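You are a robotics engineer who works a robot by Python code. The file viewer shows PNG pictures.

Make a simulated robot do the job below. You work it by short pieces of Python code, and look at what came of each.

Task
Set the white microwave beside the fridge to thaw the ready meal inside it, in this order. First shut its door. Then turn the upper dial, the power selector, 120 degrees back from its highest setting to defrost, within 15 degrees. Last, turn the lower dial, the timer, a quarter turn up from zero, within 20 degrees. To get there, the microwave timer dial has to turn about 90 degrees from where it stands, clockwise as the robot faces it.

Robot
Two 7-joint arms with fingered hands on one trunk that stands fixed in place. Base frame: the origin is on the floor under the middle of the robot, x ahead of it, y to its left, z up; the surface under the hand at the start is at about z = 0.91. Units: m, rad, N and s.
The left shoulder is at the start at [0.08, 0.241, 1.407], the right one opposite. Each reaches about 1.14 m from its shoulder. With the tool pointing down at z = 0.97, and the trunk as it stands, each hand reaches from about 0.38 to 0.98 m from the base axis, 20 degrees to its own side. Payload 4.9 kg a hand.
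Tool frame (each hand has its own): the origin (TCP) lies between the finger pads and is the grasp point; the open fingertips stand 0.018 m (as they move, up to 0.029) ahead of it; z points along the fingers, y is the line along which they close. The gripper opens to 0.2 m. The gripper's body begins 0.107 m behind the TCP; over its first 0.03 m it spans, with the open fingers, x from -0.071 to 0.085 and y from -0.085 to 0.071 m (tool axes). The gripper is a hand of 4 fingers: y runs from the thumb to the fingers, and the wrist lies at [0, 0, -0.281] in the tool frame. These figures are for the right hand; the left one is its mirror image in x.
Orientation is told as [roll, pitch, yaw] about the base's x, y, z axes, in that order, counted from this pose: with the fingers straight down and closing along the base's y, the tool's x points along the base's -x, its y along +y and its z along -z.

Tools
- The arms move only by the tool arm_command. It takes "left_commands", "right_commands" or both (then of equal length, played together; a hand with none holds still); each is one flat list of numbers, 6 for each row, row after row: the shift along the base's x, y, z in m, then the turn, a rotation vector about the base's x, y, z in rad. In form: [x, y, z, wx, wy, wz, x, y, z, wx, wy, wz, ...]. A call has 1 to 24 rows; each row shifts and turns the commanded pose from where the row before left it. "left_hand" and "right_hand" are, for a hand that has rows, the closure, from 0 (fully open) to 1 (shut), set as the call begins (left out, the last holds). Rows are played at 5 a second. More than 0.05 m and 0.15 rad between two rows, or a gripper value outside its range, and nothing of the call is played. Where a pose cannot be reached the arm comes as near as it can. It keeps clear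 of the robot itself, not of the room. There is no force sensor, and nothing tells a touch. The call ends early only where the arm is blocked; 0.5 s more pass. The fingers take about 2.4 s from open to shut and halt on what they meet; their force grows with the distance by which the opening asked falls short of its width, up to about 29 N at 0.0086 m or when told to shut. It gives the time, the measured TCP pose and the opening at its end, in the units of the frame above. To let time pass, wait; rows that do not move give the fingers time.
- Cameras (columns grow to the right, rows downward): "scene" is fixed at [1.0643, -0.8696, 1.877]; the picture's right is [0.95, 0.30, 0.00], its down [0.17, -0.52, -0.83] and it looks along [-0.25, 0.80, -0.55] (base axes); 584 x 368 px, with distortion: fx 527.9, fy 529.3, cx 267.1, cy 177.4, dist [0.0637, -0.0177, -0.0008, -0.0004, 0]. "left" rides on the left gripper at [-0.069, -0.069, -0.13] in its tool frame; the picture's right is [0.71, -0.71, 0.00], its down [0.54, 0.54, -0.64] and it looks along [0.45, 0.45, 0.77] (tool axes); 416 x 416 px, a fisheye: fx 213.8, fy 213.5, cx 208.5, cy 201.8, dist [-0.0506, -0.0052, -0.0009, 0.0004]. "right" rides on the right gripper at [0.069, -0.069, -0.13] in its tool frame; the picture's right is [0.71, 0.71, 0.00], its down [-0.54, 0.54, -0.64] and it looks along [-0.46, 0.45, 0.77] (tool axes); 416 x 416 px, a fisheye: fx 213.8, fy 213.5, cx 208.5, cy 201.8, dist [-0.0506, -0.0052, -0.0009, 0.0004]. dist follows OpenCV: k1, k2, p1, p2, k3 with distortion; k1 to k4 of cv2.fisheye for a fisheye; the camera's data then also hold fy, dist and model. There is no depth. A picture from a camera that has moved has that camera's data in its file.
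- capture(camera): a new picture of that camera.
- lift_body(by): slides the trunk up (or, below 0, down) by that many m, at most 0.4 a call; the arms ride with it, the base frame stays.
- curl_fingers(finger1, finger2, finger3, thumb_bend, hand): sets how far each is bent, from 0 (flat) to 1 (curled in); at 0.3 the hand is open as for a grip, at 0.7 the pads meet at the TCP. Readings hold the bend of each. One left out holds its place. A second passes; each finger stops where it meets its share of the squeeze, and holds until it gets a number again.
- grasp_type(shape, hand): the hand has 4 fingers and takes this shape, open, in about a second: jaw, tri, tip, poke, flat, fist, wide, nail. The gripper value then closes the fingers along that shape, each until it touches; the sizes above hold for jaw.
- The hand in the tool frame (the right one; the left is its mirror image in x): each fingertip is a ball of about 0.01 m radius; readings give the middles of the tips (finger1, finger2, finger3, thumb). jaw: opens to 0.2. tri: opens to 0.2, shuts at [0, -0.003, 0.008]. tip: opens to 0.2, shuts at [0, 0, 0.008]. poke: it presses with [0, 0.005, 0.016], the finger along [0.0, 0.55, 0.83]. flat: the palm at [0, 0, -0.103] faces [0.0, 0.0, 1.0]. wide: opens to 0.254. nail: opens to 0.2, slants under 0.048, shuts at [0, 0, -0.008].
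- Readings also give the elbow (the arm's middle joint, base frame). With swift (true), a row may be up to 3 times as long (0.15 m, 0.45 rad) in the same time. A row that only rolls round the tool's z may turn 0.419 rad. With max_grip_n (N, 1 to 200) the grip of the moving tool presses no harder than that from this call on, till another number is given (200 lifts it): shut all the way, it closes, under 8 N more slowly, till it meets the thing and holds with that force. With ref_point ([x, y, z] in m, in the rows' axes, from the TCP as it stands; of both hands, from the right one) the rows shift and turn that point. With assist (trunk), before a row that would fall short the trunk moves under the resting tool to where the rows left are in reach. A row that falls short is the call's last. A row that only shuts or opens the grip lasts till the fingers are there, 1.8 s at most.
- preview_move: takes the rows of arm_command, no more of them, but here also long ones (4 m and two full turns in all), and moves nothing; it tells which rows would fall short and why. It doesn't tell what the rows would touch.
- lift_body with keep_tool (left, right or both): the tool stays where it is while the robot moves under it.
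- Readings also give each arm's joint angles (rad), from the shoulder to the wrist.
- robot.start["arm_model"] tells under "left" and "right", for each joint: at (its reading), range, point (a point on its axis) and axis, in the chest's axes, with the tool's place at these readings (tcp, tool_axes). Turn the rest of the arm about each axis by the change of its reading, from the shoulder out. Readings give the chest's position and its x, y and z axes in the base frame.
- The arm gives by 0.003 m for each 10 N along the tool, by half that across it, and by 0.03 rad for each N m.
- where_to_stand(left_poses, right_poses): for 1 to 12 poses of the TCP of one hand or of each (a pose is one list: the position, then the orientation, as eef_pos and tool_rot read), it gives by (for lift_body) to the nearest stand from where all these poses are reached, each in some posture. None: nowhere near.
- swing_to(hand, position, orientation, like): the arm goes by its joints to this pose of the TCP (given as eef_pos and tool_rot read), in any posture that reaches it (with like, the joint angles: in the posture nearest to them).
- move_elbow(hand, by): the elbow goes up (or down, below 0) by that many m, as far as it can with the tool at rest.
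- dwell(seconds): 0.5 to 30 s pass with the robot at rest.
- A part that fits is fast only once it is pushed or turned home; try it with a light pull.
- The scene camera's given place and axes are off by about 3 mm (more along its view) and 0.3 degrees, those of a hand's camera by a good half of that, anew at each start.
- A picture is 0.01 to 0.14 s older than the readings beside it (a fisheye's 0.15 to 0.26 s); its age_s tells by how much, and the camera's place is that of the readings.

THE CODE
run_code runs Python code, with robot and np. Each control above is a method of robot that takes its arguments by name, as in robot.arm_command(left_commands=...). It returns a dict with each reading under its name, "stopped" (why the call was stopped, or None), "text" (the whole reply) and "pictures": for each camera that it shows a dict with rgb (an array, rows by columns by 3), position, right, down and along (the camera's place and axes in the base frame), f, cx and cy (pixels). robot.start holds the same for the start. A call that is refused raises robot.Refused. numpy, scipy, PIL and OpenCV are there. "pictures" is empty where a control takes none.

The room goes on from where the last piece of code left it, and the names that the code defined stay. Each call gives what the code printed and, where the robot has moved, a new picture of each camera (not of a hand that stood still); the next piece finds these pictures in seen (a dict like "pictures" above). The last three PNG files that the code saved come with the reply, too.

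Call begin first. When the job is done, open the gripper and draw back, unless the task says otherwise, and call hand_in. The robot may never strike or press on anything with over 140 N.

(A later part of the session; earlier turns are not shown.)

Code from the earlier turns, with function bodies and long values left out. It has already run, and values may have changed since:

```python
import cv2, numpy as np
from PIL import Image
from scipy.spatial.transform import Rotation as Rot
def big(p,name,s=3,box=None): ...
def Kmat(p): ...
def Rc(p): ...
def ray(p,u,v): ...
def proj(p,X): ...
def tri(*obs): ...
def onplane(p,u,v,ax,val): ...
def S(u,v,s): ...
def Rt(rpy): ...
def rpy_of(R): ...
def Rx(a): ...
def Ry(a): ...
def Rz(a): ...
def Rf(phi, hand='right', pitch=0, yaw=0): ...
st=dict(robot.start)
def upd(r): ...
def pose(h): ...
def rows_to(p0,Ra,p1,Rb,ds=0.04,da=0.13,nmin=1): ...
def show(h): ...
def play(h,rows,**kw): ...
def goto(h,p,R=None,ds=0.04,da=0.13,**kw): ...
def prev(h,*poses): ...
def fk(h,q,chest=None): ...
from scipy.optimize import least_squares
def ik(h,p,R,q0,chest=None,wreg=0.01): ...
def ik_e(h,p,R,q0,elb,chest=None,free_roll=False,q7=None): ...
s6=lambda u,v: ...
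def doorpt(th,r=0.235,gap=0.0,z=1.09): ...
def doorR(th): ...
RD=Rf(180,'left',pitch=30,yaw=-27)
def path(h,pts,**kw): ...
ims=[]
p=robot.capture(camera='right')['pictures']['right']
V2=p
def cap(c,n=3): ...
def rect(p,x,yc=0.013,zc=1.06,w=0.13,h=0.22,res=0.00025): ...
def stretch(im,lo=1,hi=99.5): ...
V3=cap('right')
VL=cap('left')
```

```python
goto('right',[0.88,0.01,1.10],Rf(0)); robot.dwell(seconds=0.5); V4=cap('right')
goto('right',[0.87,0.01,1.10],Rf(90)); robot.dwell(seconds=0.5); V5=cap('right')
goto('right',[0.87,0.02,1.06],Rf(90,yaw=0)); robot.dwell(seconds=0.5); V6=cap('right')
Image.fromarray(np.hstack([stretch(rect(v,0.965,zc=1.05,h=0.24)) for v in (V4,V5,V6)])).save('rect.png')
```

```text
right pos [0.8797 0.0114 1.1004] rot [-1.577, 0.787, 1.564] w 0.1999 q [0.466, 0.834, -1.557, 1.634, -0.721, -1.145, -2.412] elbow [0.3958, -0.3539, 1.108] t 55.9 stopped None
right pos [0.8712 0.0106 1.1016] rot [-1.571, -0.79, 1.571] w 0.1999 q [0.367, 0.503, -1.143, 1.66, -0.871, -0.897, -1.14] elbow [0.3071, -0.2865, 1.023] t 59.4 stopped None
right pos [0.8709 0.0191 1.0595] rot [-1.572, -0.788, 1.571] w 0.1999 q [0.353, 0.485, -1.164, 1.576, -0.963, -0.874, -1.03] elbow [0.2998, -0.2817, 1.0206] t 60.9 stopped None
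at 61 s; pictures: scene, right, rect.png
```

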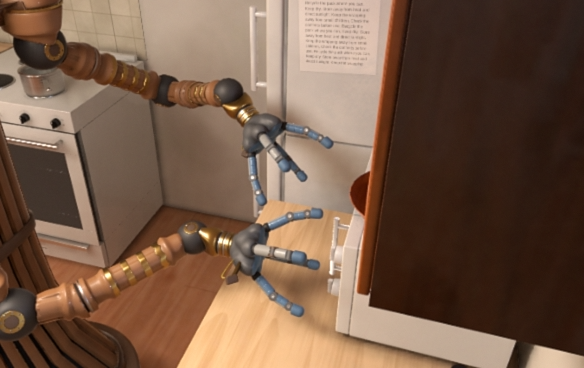

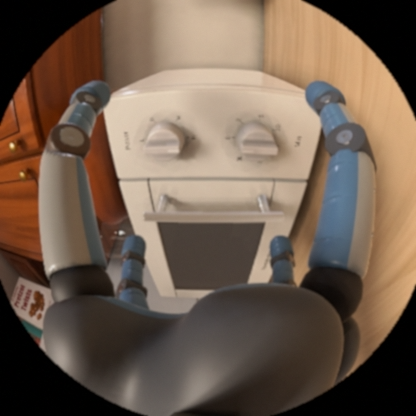

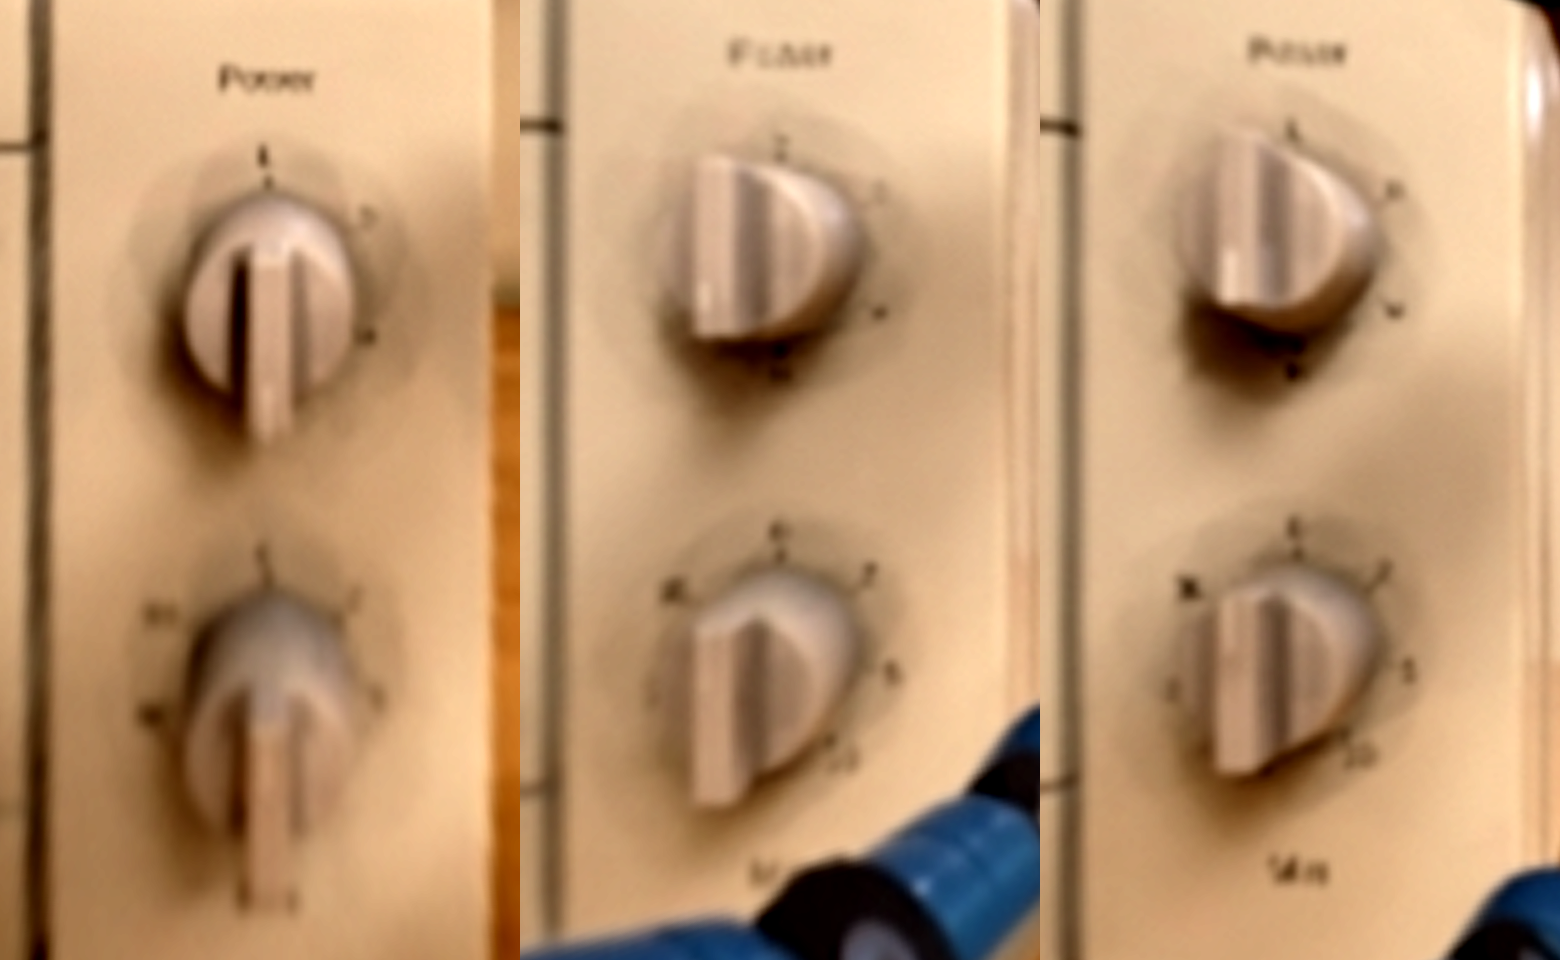

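```python
def r2px(p,u,v,x=0.965,ytop=0.078,ztop=1.17,res=0.00025): return proj(p,[x,ytop-u*res,ztop-v*res])[0]
F={'V3':dict(P=(267,71),L=(265,152),D=(368,207),M=(366,325),z0=(266,543),s=(36,137),s2=(36,800),n35=(160,605),n5=(380,687),n2=(350,590)),
'V2':dict(P=(237,72),L=(240,152),s=(15,138),n35=(135,608)),
'V4':dict(P=(267,78),L=(264,157),D=(369,218),M=(366,336),z0=(263,553),s=(38,146),n35=(161,614),n5=(379,697),n2=(355,598)),
'V5':dict(P=(260,53),D=(360,192),M=(359,313),z0=(258,531),s=(38,125),s2=(38,790),n35=(153,591),n5=(372,673),n2=(348,575),H=(259,370)),
'V6':dict(P=(257,52),L=(252,130),D=(354,189),M=(355,310),H=(253,370),z0=(254,528),s=(35,129),s2=(37,783),n35=(149,588),n5=(369,671),n2=(343,571))}
Vs=dict(V2=V2,V3=V3,V4=V4,V5=V5,V6=V6)
names=sorted({k for f in F.values() for k in f})
def corr(p,c):
    q=dict(p);R=Rc(p); R2=R@Rot.from_rotvec(c[:3]).as_matrix(); q['right'],q['down'],q['along']=R2.T; q['position']=p['position']+R@c[3:6]; return q
obs=[(v,k,r2px(Vs[v],*uv)) for v,f in F.items() for k,uv in f.items()]
vl=list(Vs)
def res(x):
    c=x[:6]; xp=x[6]; pts={k:np.r_[xp,x[7+2*i:9+2*i]] for i,k in enumerate(names)}; per=x[7+2*len(names):].reshape(-1,6)
    cams={v:corr(Vs[v],c+per[i]) for i,v in enumerate(vl)}
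    r=[(proj(cams[v],pts[k])[0]-uv)/0.5 for v,k,uv in obs]
    return np.r_[np.ravel(r),c[:3]/0.003,c[3:]/0.0015,per[:,:3].ravel()/0.002,per[:,3:].ravel()/0.0005]
x0=np.r_[np.zeros(6),0.965,np.tile([0.01,1.06],len(names)),np.zeros(6*len(vl))]
s=least_squares(res,x0); x=s.x
print('cost',s.cost,'cam',x[:6].round(4),'xp',x[6]); 
for i,k in enumerate(names): print(k,x[7+2*i:9+2*i].round(4))
print(x[7+2*len(names):].reshape(-1,6).round(4))
CC=x[:6].copy()
for v in vl: print(v,Vs[v]['position'],Vs[v]['age_s'])
```

```text
cost 20.38539020958048 cam [-0.0025  0.0006  0.0003  0.0009 -0.0009 -0.0007] xp 0.9580408993824666
D [-0.0143  1.1198]
H [0.0107 1.0765]
L [0.0107 1.1338]
M [-0.0139  1.0908]
P [0.01   1.1532]
n2 [-0.0109  1.0272]
n35 [0.0359 1.0232]
n5 [-0.0172  1.0033]
s [0.0651 1.1363]
s2 [0.0646 0.9755]
z0 [0.0106 1.038 ]
[[-0.0004  0.0002  0.      0.      0.0001  0.0001]
 [-0.0004  0.0005 -0.0008 -0.0001  0.      0.0001]
 [ 0.001   0.0003 -0.0001  0.0001 -0.0003 -0.    ]
 [-0.0016  0.0003  0.0003  0.0002  0.0003  0.0003]
 [ 0.0003 -0.001   0.0008 -0.0001 -0.0002 -0.0005]]
V2 [ 0.682  -0.2448  1.2223] 0.175
V3 [ 0.741  -0.0035  1.1586] 0.199
V4 [0.7504 0.0107 1.1964] 0.207
V5 [ 0.7412 -0.0887  1.1012] 0.198
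V6 [ 0.7412 -0.0787  1.0592] 0.178
at 61 s; pictures: none, as the robot has not moved
```

```python
def T(d): return tri(*[(corr(Vs[v],CC),*r2px(Vs[v],*uv)) for v,uv in d.items()])
print('upper rib bottom',T(dict(V3=(258,396),V4=(270,440),V5=(192,338),V6=(193,303))))
print('upper rib top',T(dict(V3=(260,222),V4=(270,265),V5=(194,157),V6=(195,132))))
print('lower rib top',T(dict(V3=(260,685),V4=(270,727),V5=(192,630),V6=(193,600))))
print('lower rib bot',T(dict(V5=(192,806),V6=(193,773),V4=(270,905))))
def overlay(p,name,circ,s=6,box=None):
    pc=corr(p,CC); im=cv2.resize(p['rgb'],None,fx=s,fy=s,interpolation=cv2.INTER_CUBIC)
    for (x,y,z,r) in circ:
        a=np.linspace(0,2*np.pi,40); uv=proj(pc,np.stack([np.full(40,x),y+r*np.cos(a),z+r*np.sin(a)],1))
        for u,v in uv: cv2.circle(im,(int((u+.5)*s),int((v+.5)*s)),1,(0,255,0),-1)
    return im[box[1]*s:box[3]*s,box[0]*s:box[2]*s]
circ=[(0.958,0.0105,z,0.0195) for z in (1.1052,1.0093)]+[(0.938,0.0105,z,0.0185) for z in (1.1052,1.0093)]
Image.fromarray(overlay(V6,'',circ,8,(130,100,300,180))).save('o.png')
goto('right',[0.88,0.0105,1.1052],Rf(90))
for c in (0.7,):
    play('right',[[0]*6],right_hand=c); print(st['right_gripper_width'],st['right_fingertips'],st['right_bend'])
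```

```text
upper rib bottom (array([0.9248, 0.0093, 1.0869]), [0.0004, 0.0008, 0.001, 0.0004])
upper rib top (array([0.9249, 0.009 , 1.1229]), [0.0002, 0.0012, 0.002, 0.0009])
lower rib top (array([0.9263, 0.0095, 1.0263]), [0.0005, 0.0002, 0.0006, 0.001])
lower rib bot (array([0.9258, 0.0095, 0.9902]), [0.0007, 0.0006, 0.0001])
right pos [0.8798 0.0109 1.1056] rot [-1.57, -0.775, 1.567] w 0.1999 q [0.356, 0.529, -1.141, 1.646, -0.853, -0.904, -1.147] elbow [0.3187, -0.288, 1.0293] t 62.2 stopped None
0.0594 [[0.0339, 0.0002, 0.0056], [-0.0001, 0.034, 0.0066], [-0.0337, 0.0002, 0.0064], [-0.0007, -0.0379, 0.0074]] [0.61, 0.61, 0.61, 0.58]
at 65 s; pictures: scene, right, o.png
```

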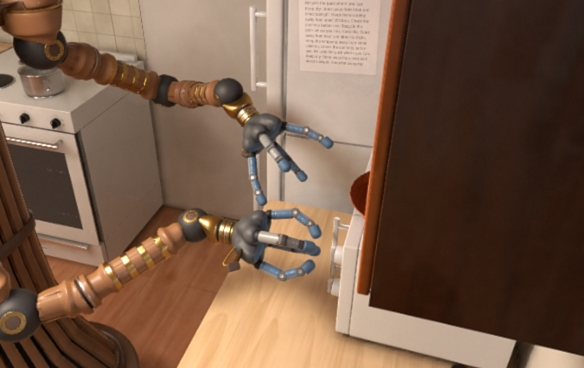

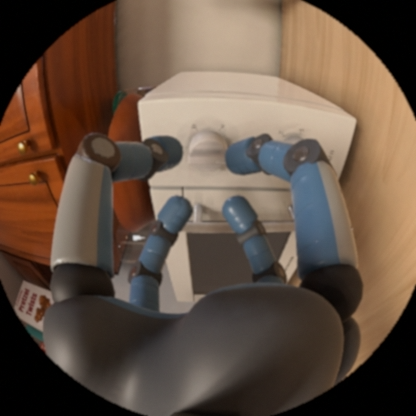

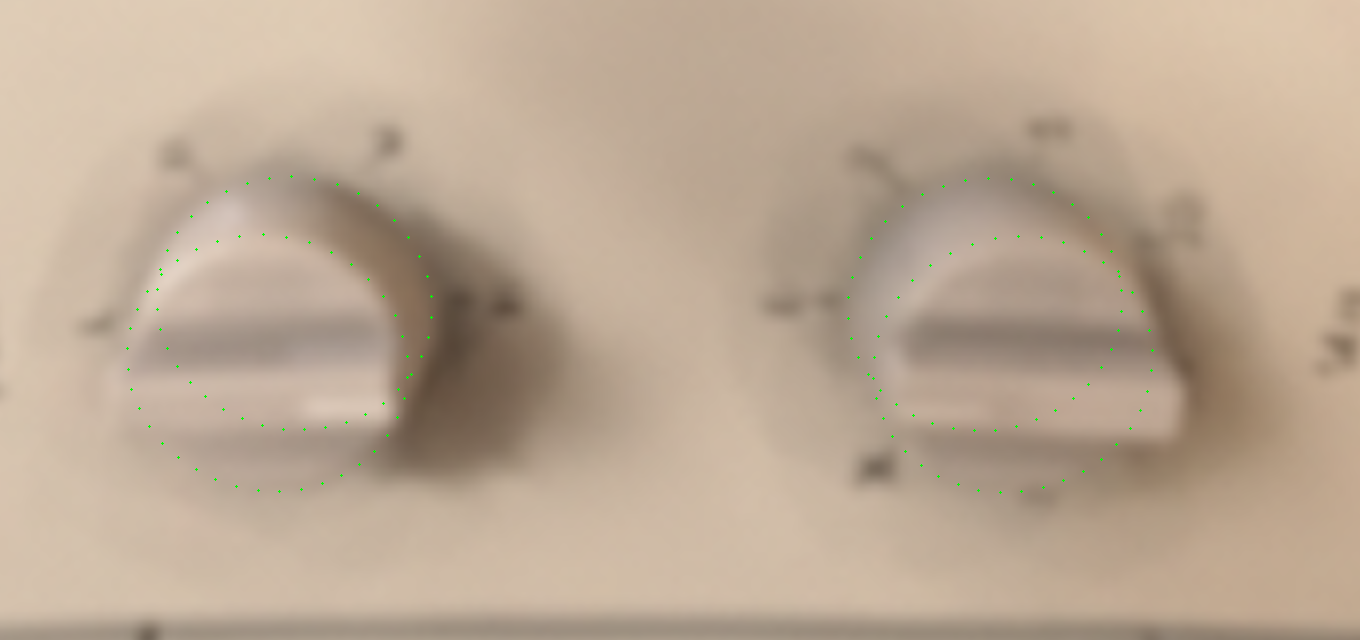

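```python
UP=np.array([0.9385,0.010,1.105]); LO=np.array([0.9385,0.010,1.009])
def phi_of(h='right'):
    p,R=pose(h); c=R@np.array([1,-1,0.]); return np.degrees(np.arctan2(-c[1],c[2]))
prev('right',(UP-[0.04,0,0],Rf(179)),(UP,Rf(179)),(UP,Rf(60)))
goto('right',UP-[0.05,0,0],Rf(180))
goto('right',UP-[0.025,0,0],Rf(180),ds=0.01)
robot.dwell(seconds=0.5)
V7=cap('right'); print(phi_of(),pose('right')[1][:,2])
circ=[(0.958,0.0105,1.1052,0.0195),(0.936,0.010,1.1052,0.0185)]
Image.fromarray(overlay(V7,'',circ,6,(120,100,300,260))).save('o.png')
```

```text
every row is in reach
right fingertips at the last pose, as now bent (base frame): [[0.944, -0.023, 1.095], [0.944, 0.019, 1.071], [0.944, 0.043, 1.113], [0.945, 0.0, 1.141]]
right pos [0.8889 0.0089 1.1054] rot [1.578, -0.783, -1.573] w 0.0594 q [0.127, 0.401, -0.756, 1.621, -0.909, -0.745, 0.293] elbow [0.2849, -0.2358, 1.0068] t 68.1 stopped None
right pos [0.9131 0.0127 1.1044] rot [1.567, -0.79, -1.566] w 0.0594 q [0.105, 0.456, -0.744, 1.552, -0.894, -0.742, 0.312] elbow [0.3047, -0.2385, 1.0168] t 69.2 stopped None
179.7358059630386 [ 0.99999423  0.00209958 -0.00267202]
at 70 s; pictures: scene, right, o.png
```

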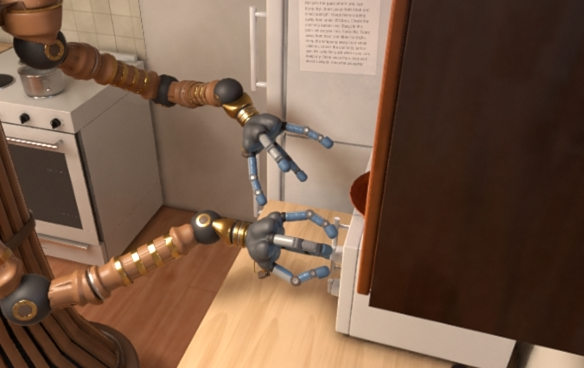

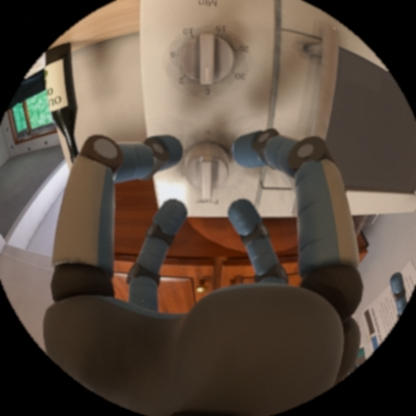

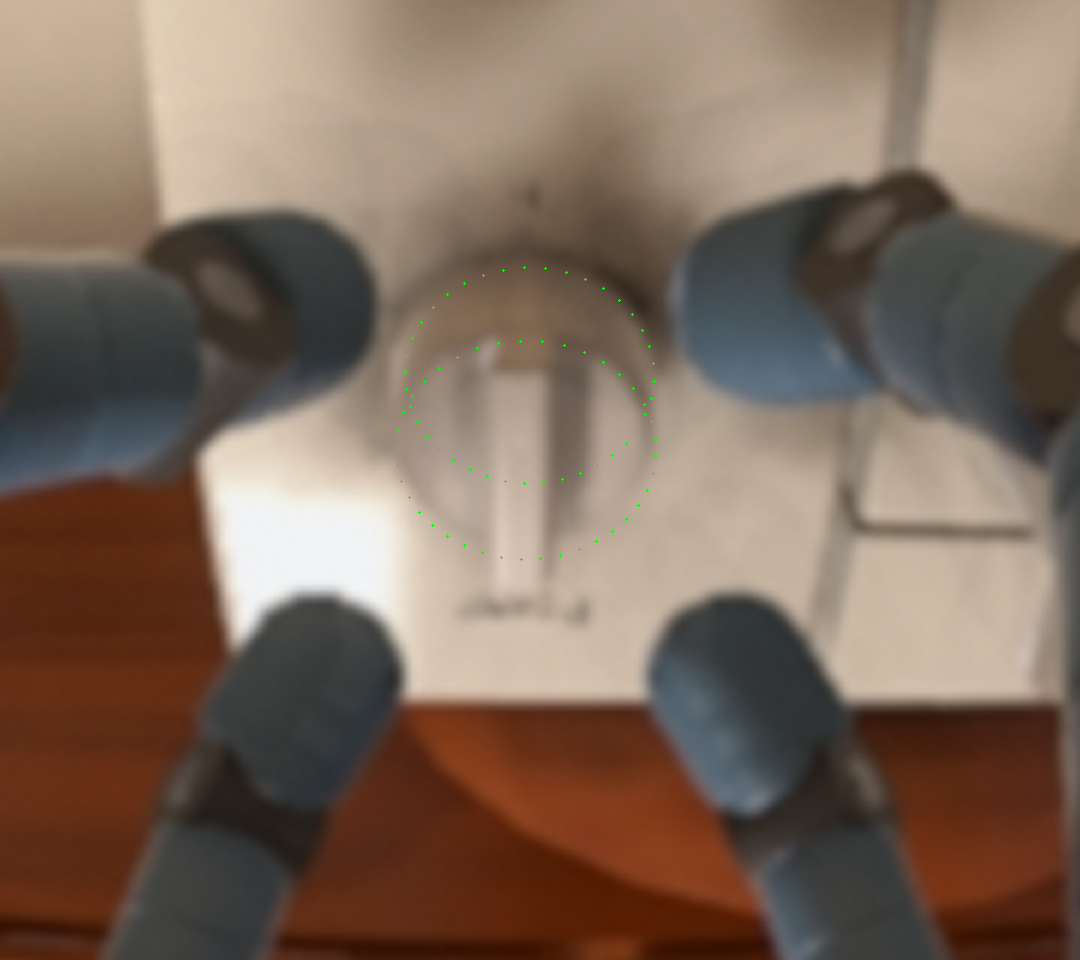

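```python
goto('right',UP+[0,0.0005,0],Rf(180),ds=0.006)
print(st['right_fingertips'])
Va=cap('right',1)
play('right',[[0]*6],right_hand=1.0,max_grip_n=18); play('right',[[0]*6]*3); show('right'); print(st['right_fingertips'],st['right_bend'])
Vb=cap('right')
Image.fromarray(np.vstack([overlay(v,'',circ,5,(120,130,300,260)) for v in (Va,Vb)])).save('o.png')
```

```text
right pos [0.9377 0.0088 1.1041] rot [1.574, -0.78, -1.569] w 0.0594 q [0.086, 0.504, -0.724, 1.473, -0.904, -0.714, 0.367] elbow [0.3278, -0.2354, 1.0305] t 71.2 stopped None
[[0.0397, -0.0003, 0.0076], [0.0003, 0.0388, 0.0082], [-0.0396, 0.0003, 0.0078], [-0.0004, -0.0394, 0.0077]]
right pos [0.9411 0.0089 1.1035] rot [1.574, -0.78, -1.567] w 0.033 q [0.087, 0.506, -0.724, 1.471, -0.902, -0.71, 0.367] elbow [0.3247, -0.2353, 1.03] t 73.8 stopped None
[[0.0279, 0.0002, 0.0076], [-0.0005, 0.027, 0.0082], [-0.0247, -0.0005, 0.0077], [-0.0001, -0.024, 0.0064]] [0.63, 0.63, 0.64, 0.63]
at 74 s; pictures: scene, right, o.png
```

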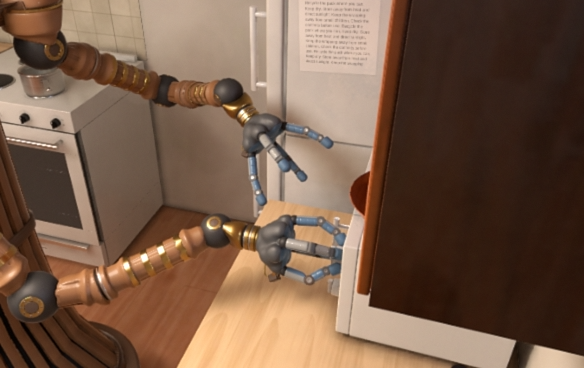

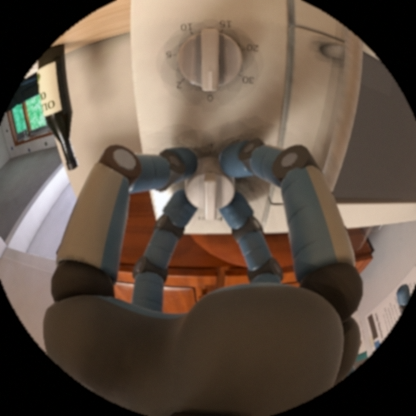

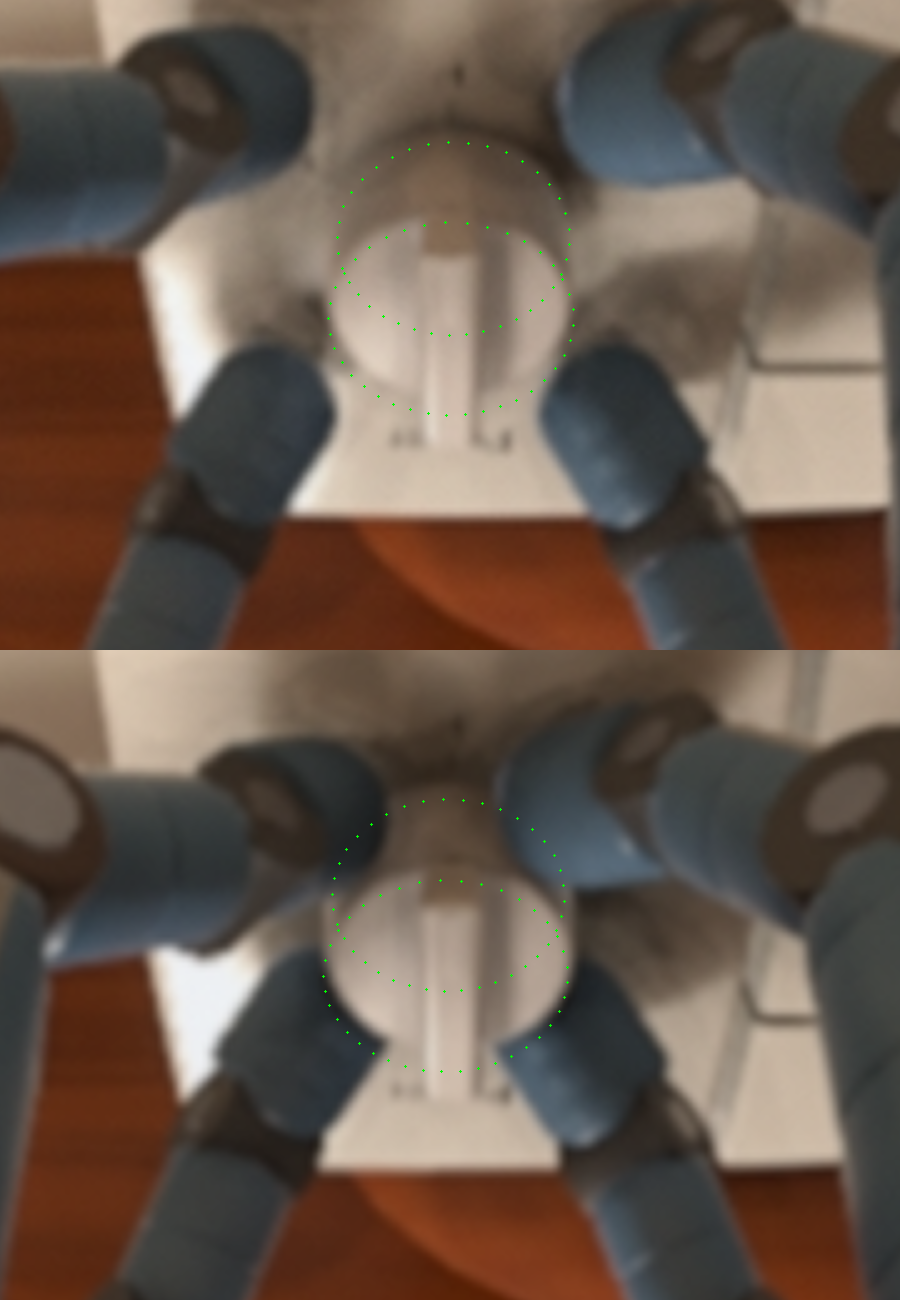

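```python
def off_axis():
    t=np.array(st['right_fingertips']); c=np.array([(t[0,0]+t[2,0])/2,(t[1,1]+t[3,1])/2,0]); return pose('right')[1]@c
def turn(deg,step=6):
    n=int(np.ceil(abs(deg)/step)); o=off_axis(); print('ref',o.round(4))
    play('right',[[0,0,0,np.radians(deg)/n,0,0]]*n,ref_point=[float(v) for v in o]); show('right'); print('phi',phi_of(),st['right_fingertips'])
def face(p,c,x=0.925,w=0.08,res=0.0002):
    return stretch(rect(corr(p,CC),x,c[1],c[2],w,w,res))
def face_l(p,c,x=0.925,w=0.08,res=0.0002):
    return stretch(rect(p,x,c[1],c[2],w,w,res))
turn(-60)
Vc=cap('right')
Image.fromarray(np.hstack([face(Vb,UP),face(Vc,UP),face(Vc,UP,0.958)])).save('o.png')
```

```text
ref [-0.      0.0022 -0.0001]
right pos [0.9393 0.0109 1.1054] rot [-1.567, -1.308, 1.569] w 0.0326 q [0.241, 0.604, -1.005, 1.475, -0.846, -0.822, -0.567] elbow [0.351, -0.2724, 1.052] t 76.2 stopped None
phi 119.9429881193732 [[0.0279, 0.0002, 0.0076], [-0.0005, 0.027, 0.0082], [-0.0247, -0.0005, 0.0077], [0.0004, -0.0237, 0.0076]]
at 76 s; pictures: scene, right, o.png
```

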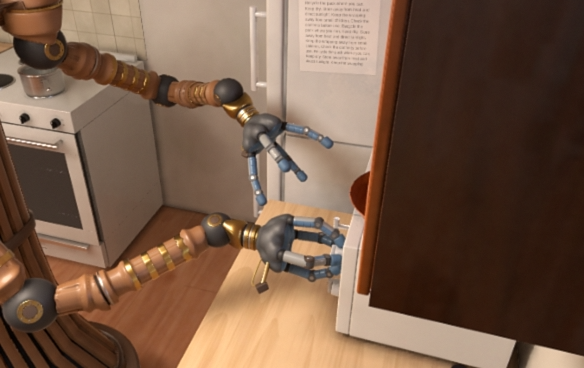

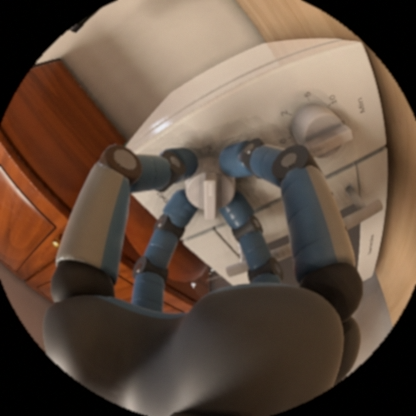

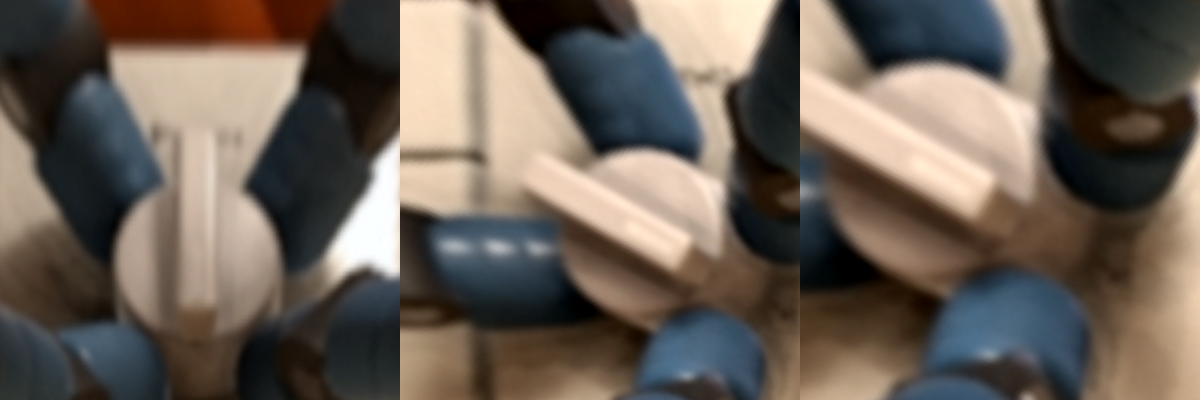

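```python
turn(-60)
Vd=cap('right')
Image.fromarray(np.hstack([face(Vd,UP),face(Vd,UP,0.958)])).save('o.png')
```

```text
ref [-0.      0.0012 -0.002 ]
right pos [0.9395 0.0123 1.1067] rot [-1.57, -0.266, 1.574] w 0.0326 q [0.347, 0.763, -1.292, 1.475, -0.757, -0.955, -1.45] elbow [0.3892, -0.309, 1.0903] t 78.5 stopped None
phi 60.24050843423985 [[0.0279, 0.0002, 0.0076], [-0.0005, 0.027, 0.0082], [-0.0238, -0.0003, 0.0075], [0.0001, -0.0235, 0.0075]]
at 78 s; pictures: scene, right, o.png
```

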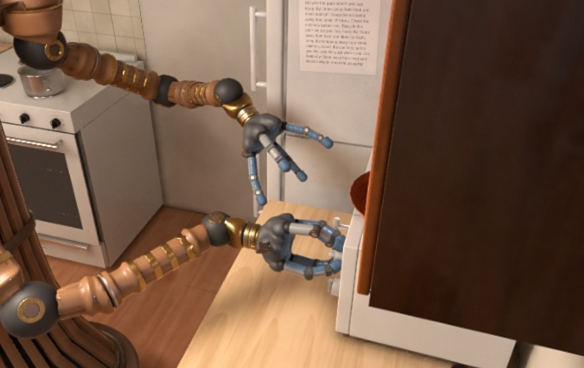

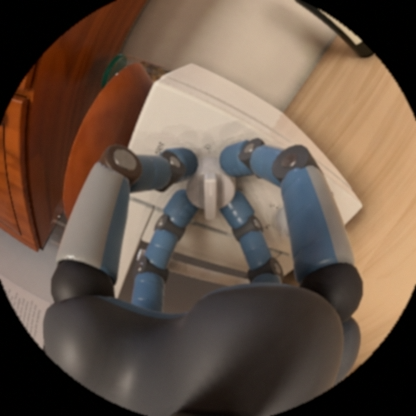

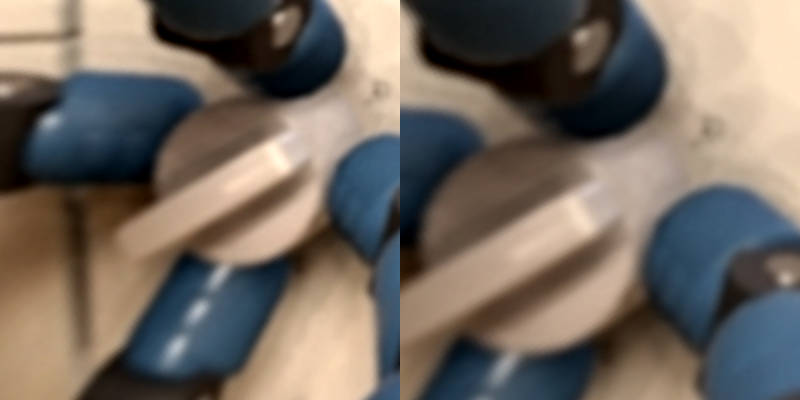

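```python
play('right',[[0]*6],right_hand=0.7); play('right',[[0]*6]*3); print(st['right_gripper_width'],st['right_fingertips'])
p0,Ra=pose('right')
goto('right',p0-[0.055,0,0],Ra,ds=0.012)
prev('right',(LO-[0.05,0,0],Rf(0)),(LO,Rf(0)),(LO,Rf(90)))
goto('right',LO+[-0.055,0.001,0.02],Rf(0),ds=0.02)
robot.dwell(seconds=0.5)
Ve=cap('right')
Image.fromarray(np.hstack([face(Ve,UP),face(Ve,UP,0.958),face(Ve,LO)])).save('o.png')
```

```text
0.06 [[0.0396, -0.0003, 0.0078], [0.0001, 0.0403, 0.0085], [-0.0405, -0.0001, 0.0081], [0.0003, -0.0395, 0.0083]]
right pos [0.8822 0.0125 1.107 ] rot [-1.572, -0.267, 1.576] w 0.06 q [0.433, 0.674, -1.349, 1.639, -0.785, -1.012, -1.525] elbow [0.3572, -0.3224, 1.0636] t 82.0 stopped None
every row is in reach
right fingertips at the last pose, as now bent (base frame): [[0.947, -0.018, 0.98], [0.948, 0.038, 0.98], [0.948, 0.038, 1.037], [0.948, -0.017, 1.036]]
right pos [0.8843 0.0105 1.0275] rot [-1.579, 0.792, 1.564] w 0.06 q [0.442, 0.836, -1.655, 1.489, -0.798, -1.129, -2.225] elbow [0.3939, -0.345, 1.1042] t 84.3 stopped None
at 85 s; pictures: scene, right, o.png
```

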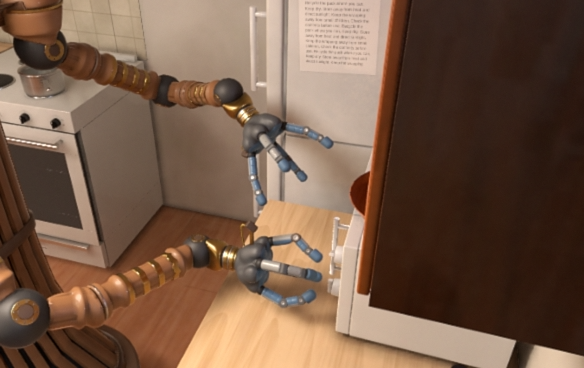

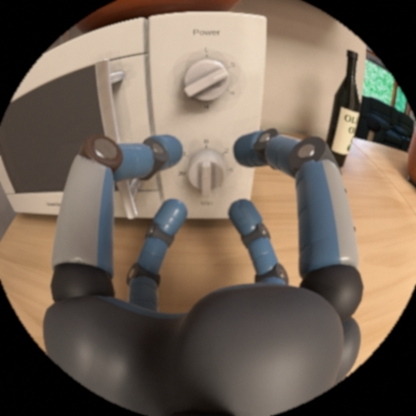

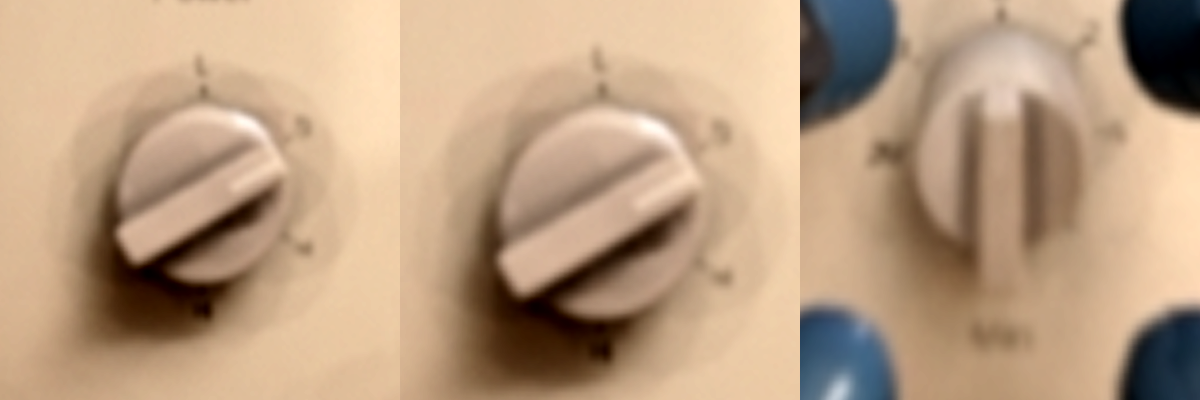

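```python
goto('right',LO+[-0.035,0.0008,0],Rf(0),ds=0.008)
goto('right',LO+[0,0.0008,0],Rf(0),ds=0.007)
Vf=cap('right',1)
play('right',[[0]*6],right_hand=1.0,max_grip_n=18); play('right',[[0]*6]*3); show('right'); print(st['right_fingertips'],st['right_bend'],off_axis(),phi_of())
Vg=cap('right')
Image.fromarray(np.hstack([face(Vf,LO),face(Vg,LO)])).save('o.png')
```

```text
right pos [0.9036 0.0113 1.0102] rot [-1.574, 0.782, 1.567] w 0.06 q [0.396, 0.84, -1.634, 1.393, -0.813, -1.091, -2.161] elbow [0.3993, -0.3286, 1.1076] t 85.9 stopped None
right pos [0.9375 0.0114 1.0087] rot [-1.561, 0.785, 1.577] w 0.06 q [0.333, 0.876, -1.59, 1.283, -0.787, -1.037, -2.124] elbow [0.4144, -0.3152, 1.1217] t 87.2 stopped None
right pos [0.9393 0.0102 1.0078] rot [-1.56, 0.782, 1.579] w 0.0347 q [0.335, 0.876, -1.588, 1.283, -0.784, -1.035, -2.126] elbow [0.4195, -0.3169, 1.1213] t 89.7 stopped None
[[0.0244, 0.0003, 0.0083], [0.0008, 0.0256, 0.0081], [-0.028, -0.0002, 0.0078], [0.0004, -0.0261, 0.0068]] [0.64, 0.64, 0.63, 0.63] [-0.00000922  0.00145325 -0.00109109] 0.19277515280196264
at 90 s; pictures: scene, right, o.png
```

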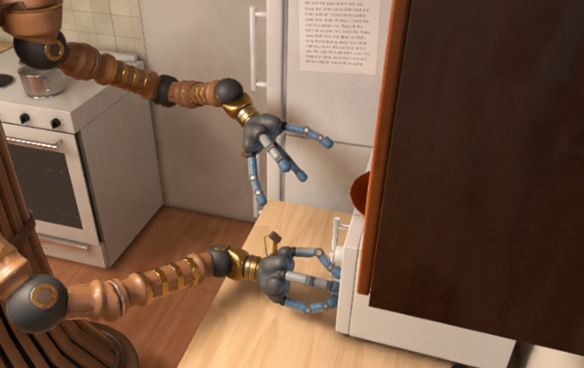

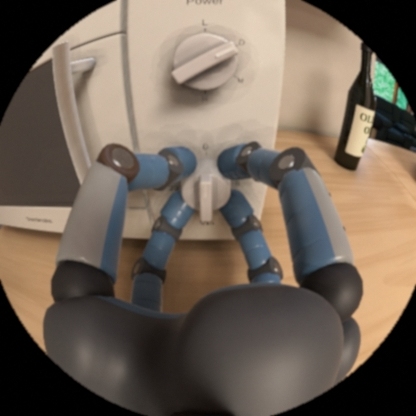

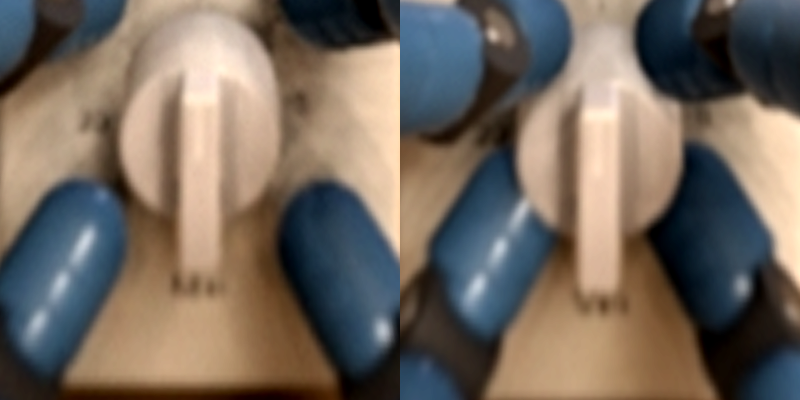

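```python
turn(91,step=5)
Vh=cap('right')
Image.fromarray(np.hstack([face(Vh,LO),face(Vh,LO,0.958)])).save('o.png')
```

```text
ref [-0.      0.0015 -0.0011]
right pos [0.939  0.0096 1.0063] rot [-1.57, -0.807, 1.574] w 0.0343 q [0.283, 0.648, -1.223, 1.272, -1.009, -0.833, -0.705] elbow [0.3609, -0.2808, 1.0569] t 93.9 stopped None
phi 91.23771173264525 [[0.0244, 0.0003, 0.0083], [0.0019, 0.0247, 0.0084], [-0.0276, -0.0017, 0.0075], [0.0004, -0.0261, 0.0068]]
at 94 s; pictures: scene, right, o.png
```

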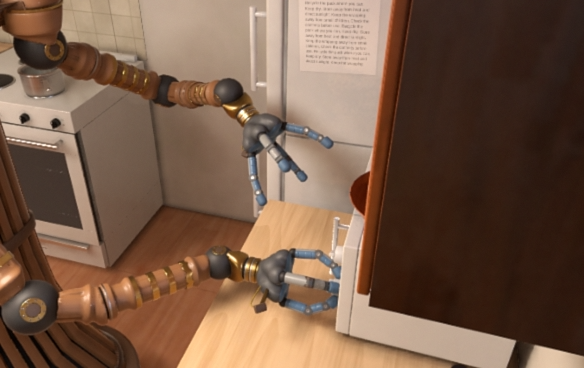

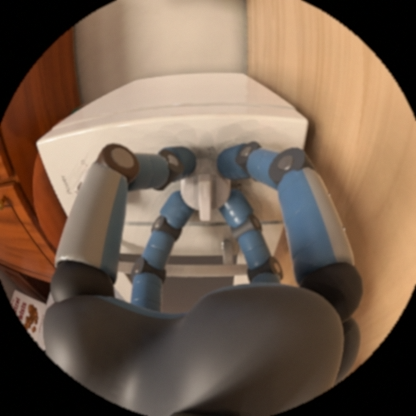

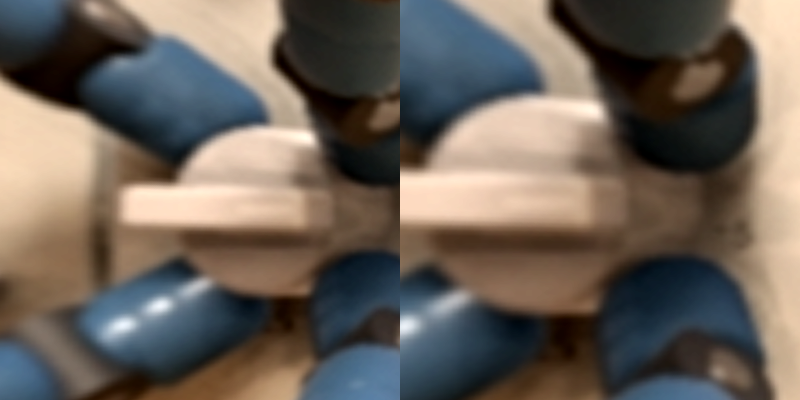

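```python
play('right',[[0]*6],right_hand=0.7); play('right',[[0]*6]*3); print(st['right_gripper_width'],st['right_fingertips'])
p0,Ra=pose('right')
goto('right',p0-[0.06,0,0],Ra,ds=0.012)
goto('right',[0.865,0.005,1.06],Rf(0),ds=0.02)
play('right',[[0]*6],right_hand=0.0,max_grip_n=200)
upd(robot.dwell(seconds=2))
Vi=cap('right')
upd(robot.dwell(seconds=6))
Vj=cap('right')
Image.fromarray(np.vstack([np.hstack([face(v,UP),face(v,LO)]) for v in (Vi,Vj)])).save('o.png')
big(Vj,'r.png',3)
```

```text
0.06 [[0.04, -0.0003, 0.0078], [-0.0006, 0.0391, 0.0086], [-0.0401, 0.0003, 0.0076], [0.0007, -0.0408, 0.0078]]
right pos [0.8794 0.0108 1.0066] rot [-1.572, -0.806, 1.575] w 0.06 q [0.4, 0.538, -1.299, 1.457, -1.026, -0.876, -0.812] elbow [0.3142, -0.2965, 1.0303] t 101.0 stopped None
right pos [0.8644 0.0045 1.0593] rot [-1.568, 0.783, 1.575] w 0.06 q [0.503, 0.833, -1.658, 1.62, -0.759, -1.159, -2.316] elbow [0.3863, -0.3638, 1.1055] t 104.2 stopped None
at 115 s; pictures: scene, right, o.png, r.png
```

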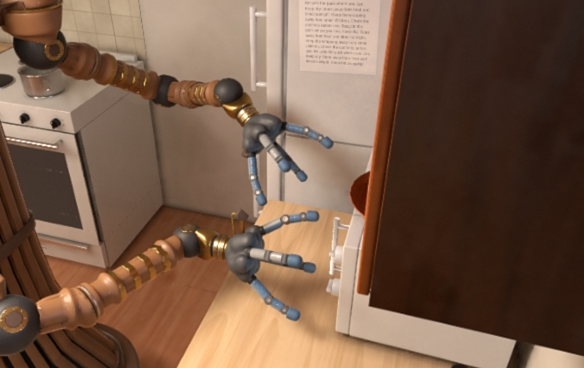

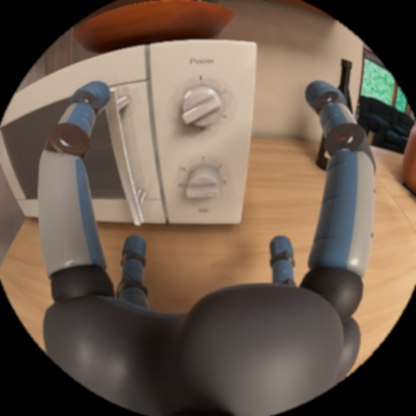

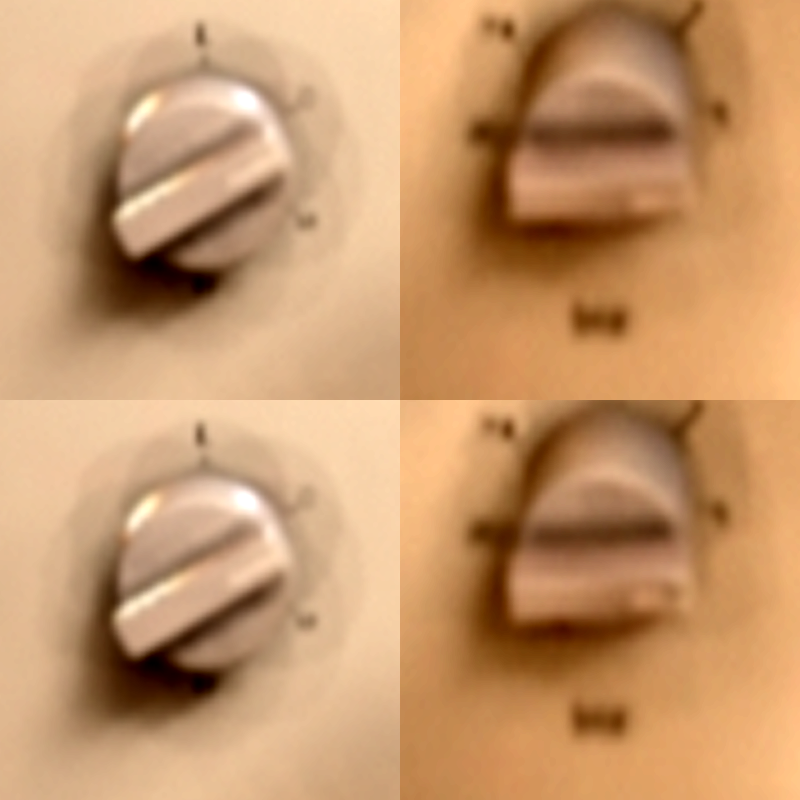

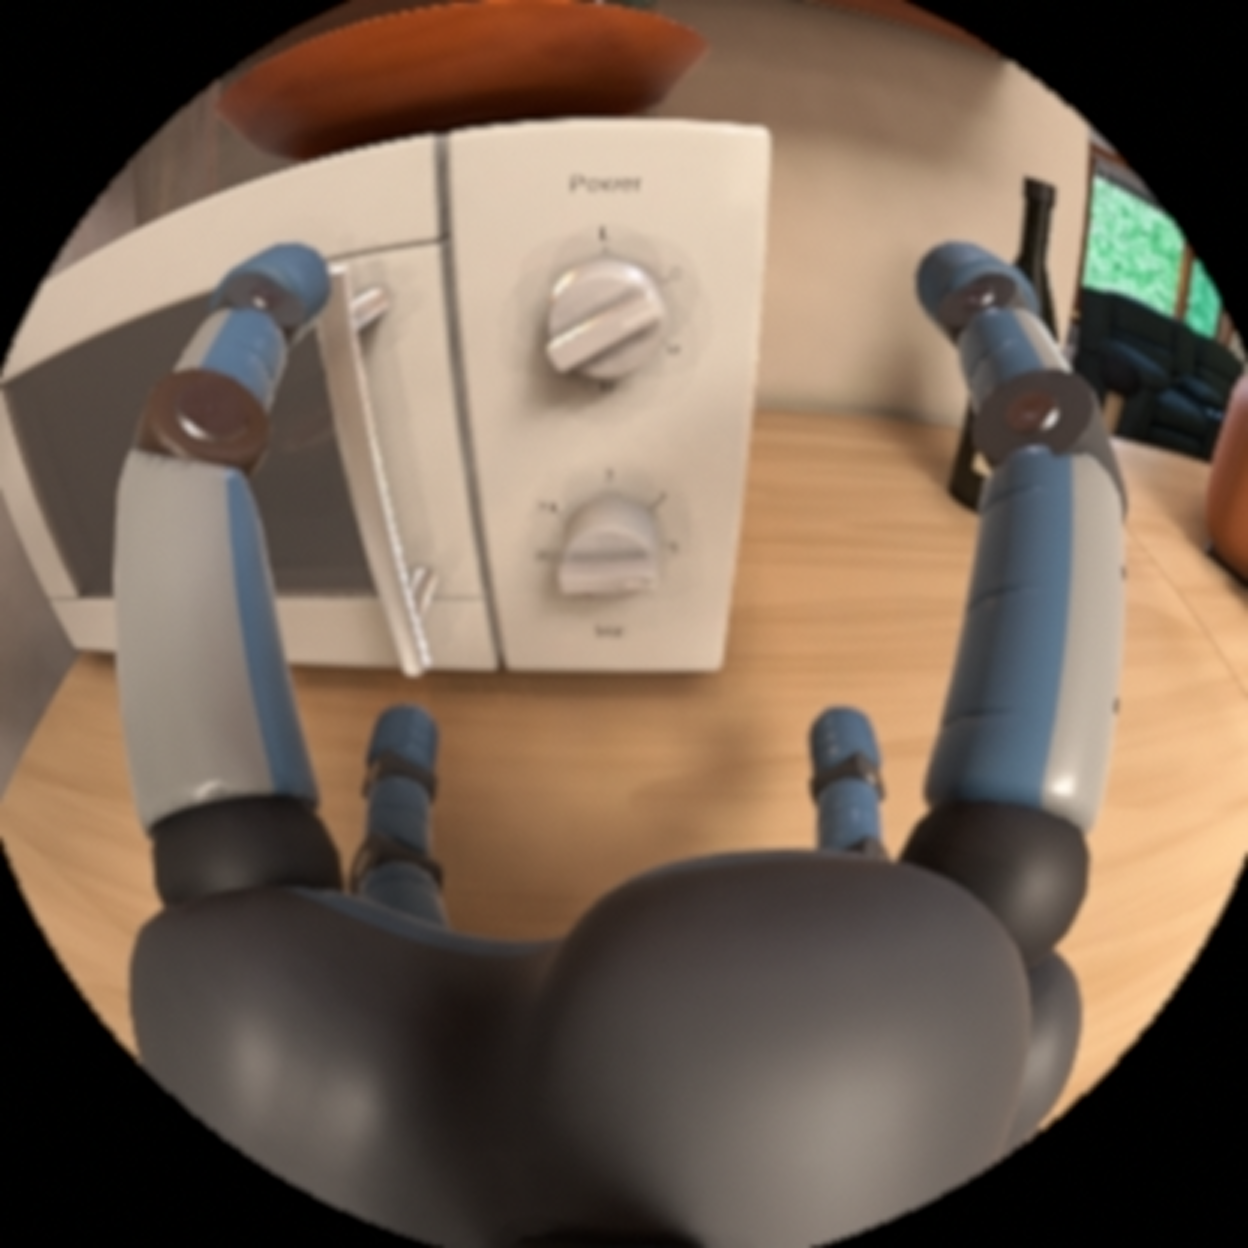

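```python
goto('right',[0.77,-0.06,1.11],Rf(0),ds=0.04)
Vk=cap('right',1)
Image.fromarray(np.hstack([face(Vk,UP),face(Vk,LO)])).save('o.png')
print(st['left_gripper_width'],st['left_eef_pos'])
```

```text
right pos [ 0.7692 -0.0574  1.11  ] rot [-1.562, 0.785, 1.579] w 0.1997 q [0.805, 0.824, -1.838, 2.009, -0.74, -1.264, -2.477] elbow [0.3328, -0.4456, 1.0943] t 119.3 stopped None
0.1988 [0.7788, 0.2406, 1.1514]
at 119 s; pictures: scene, right, o.png
```

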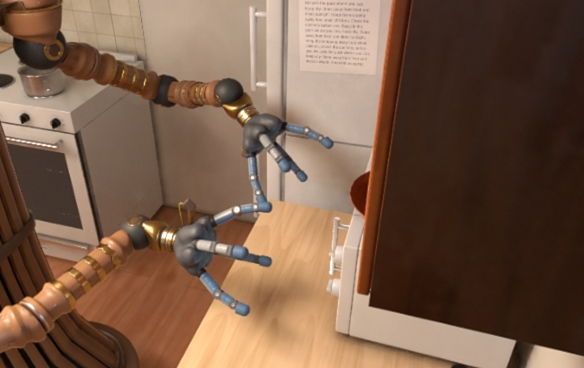

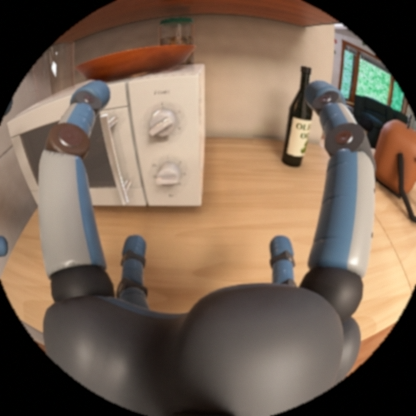

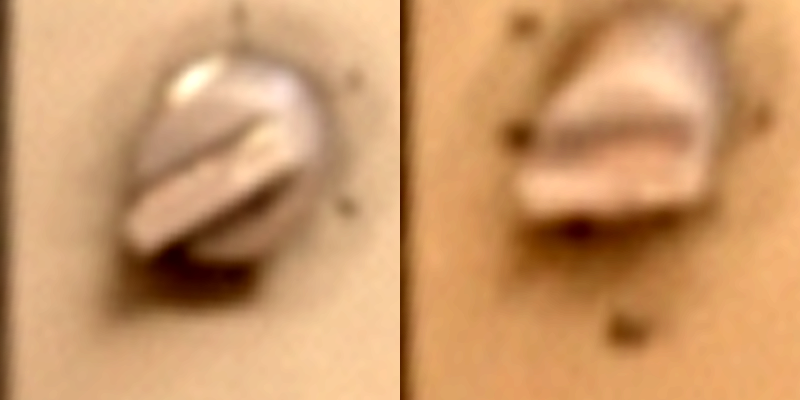

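Request:
hand_in()

```text
Handed in.
```

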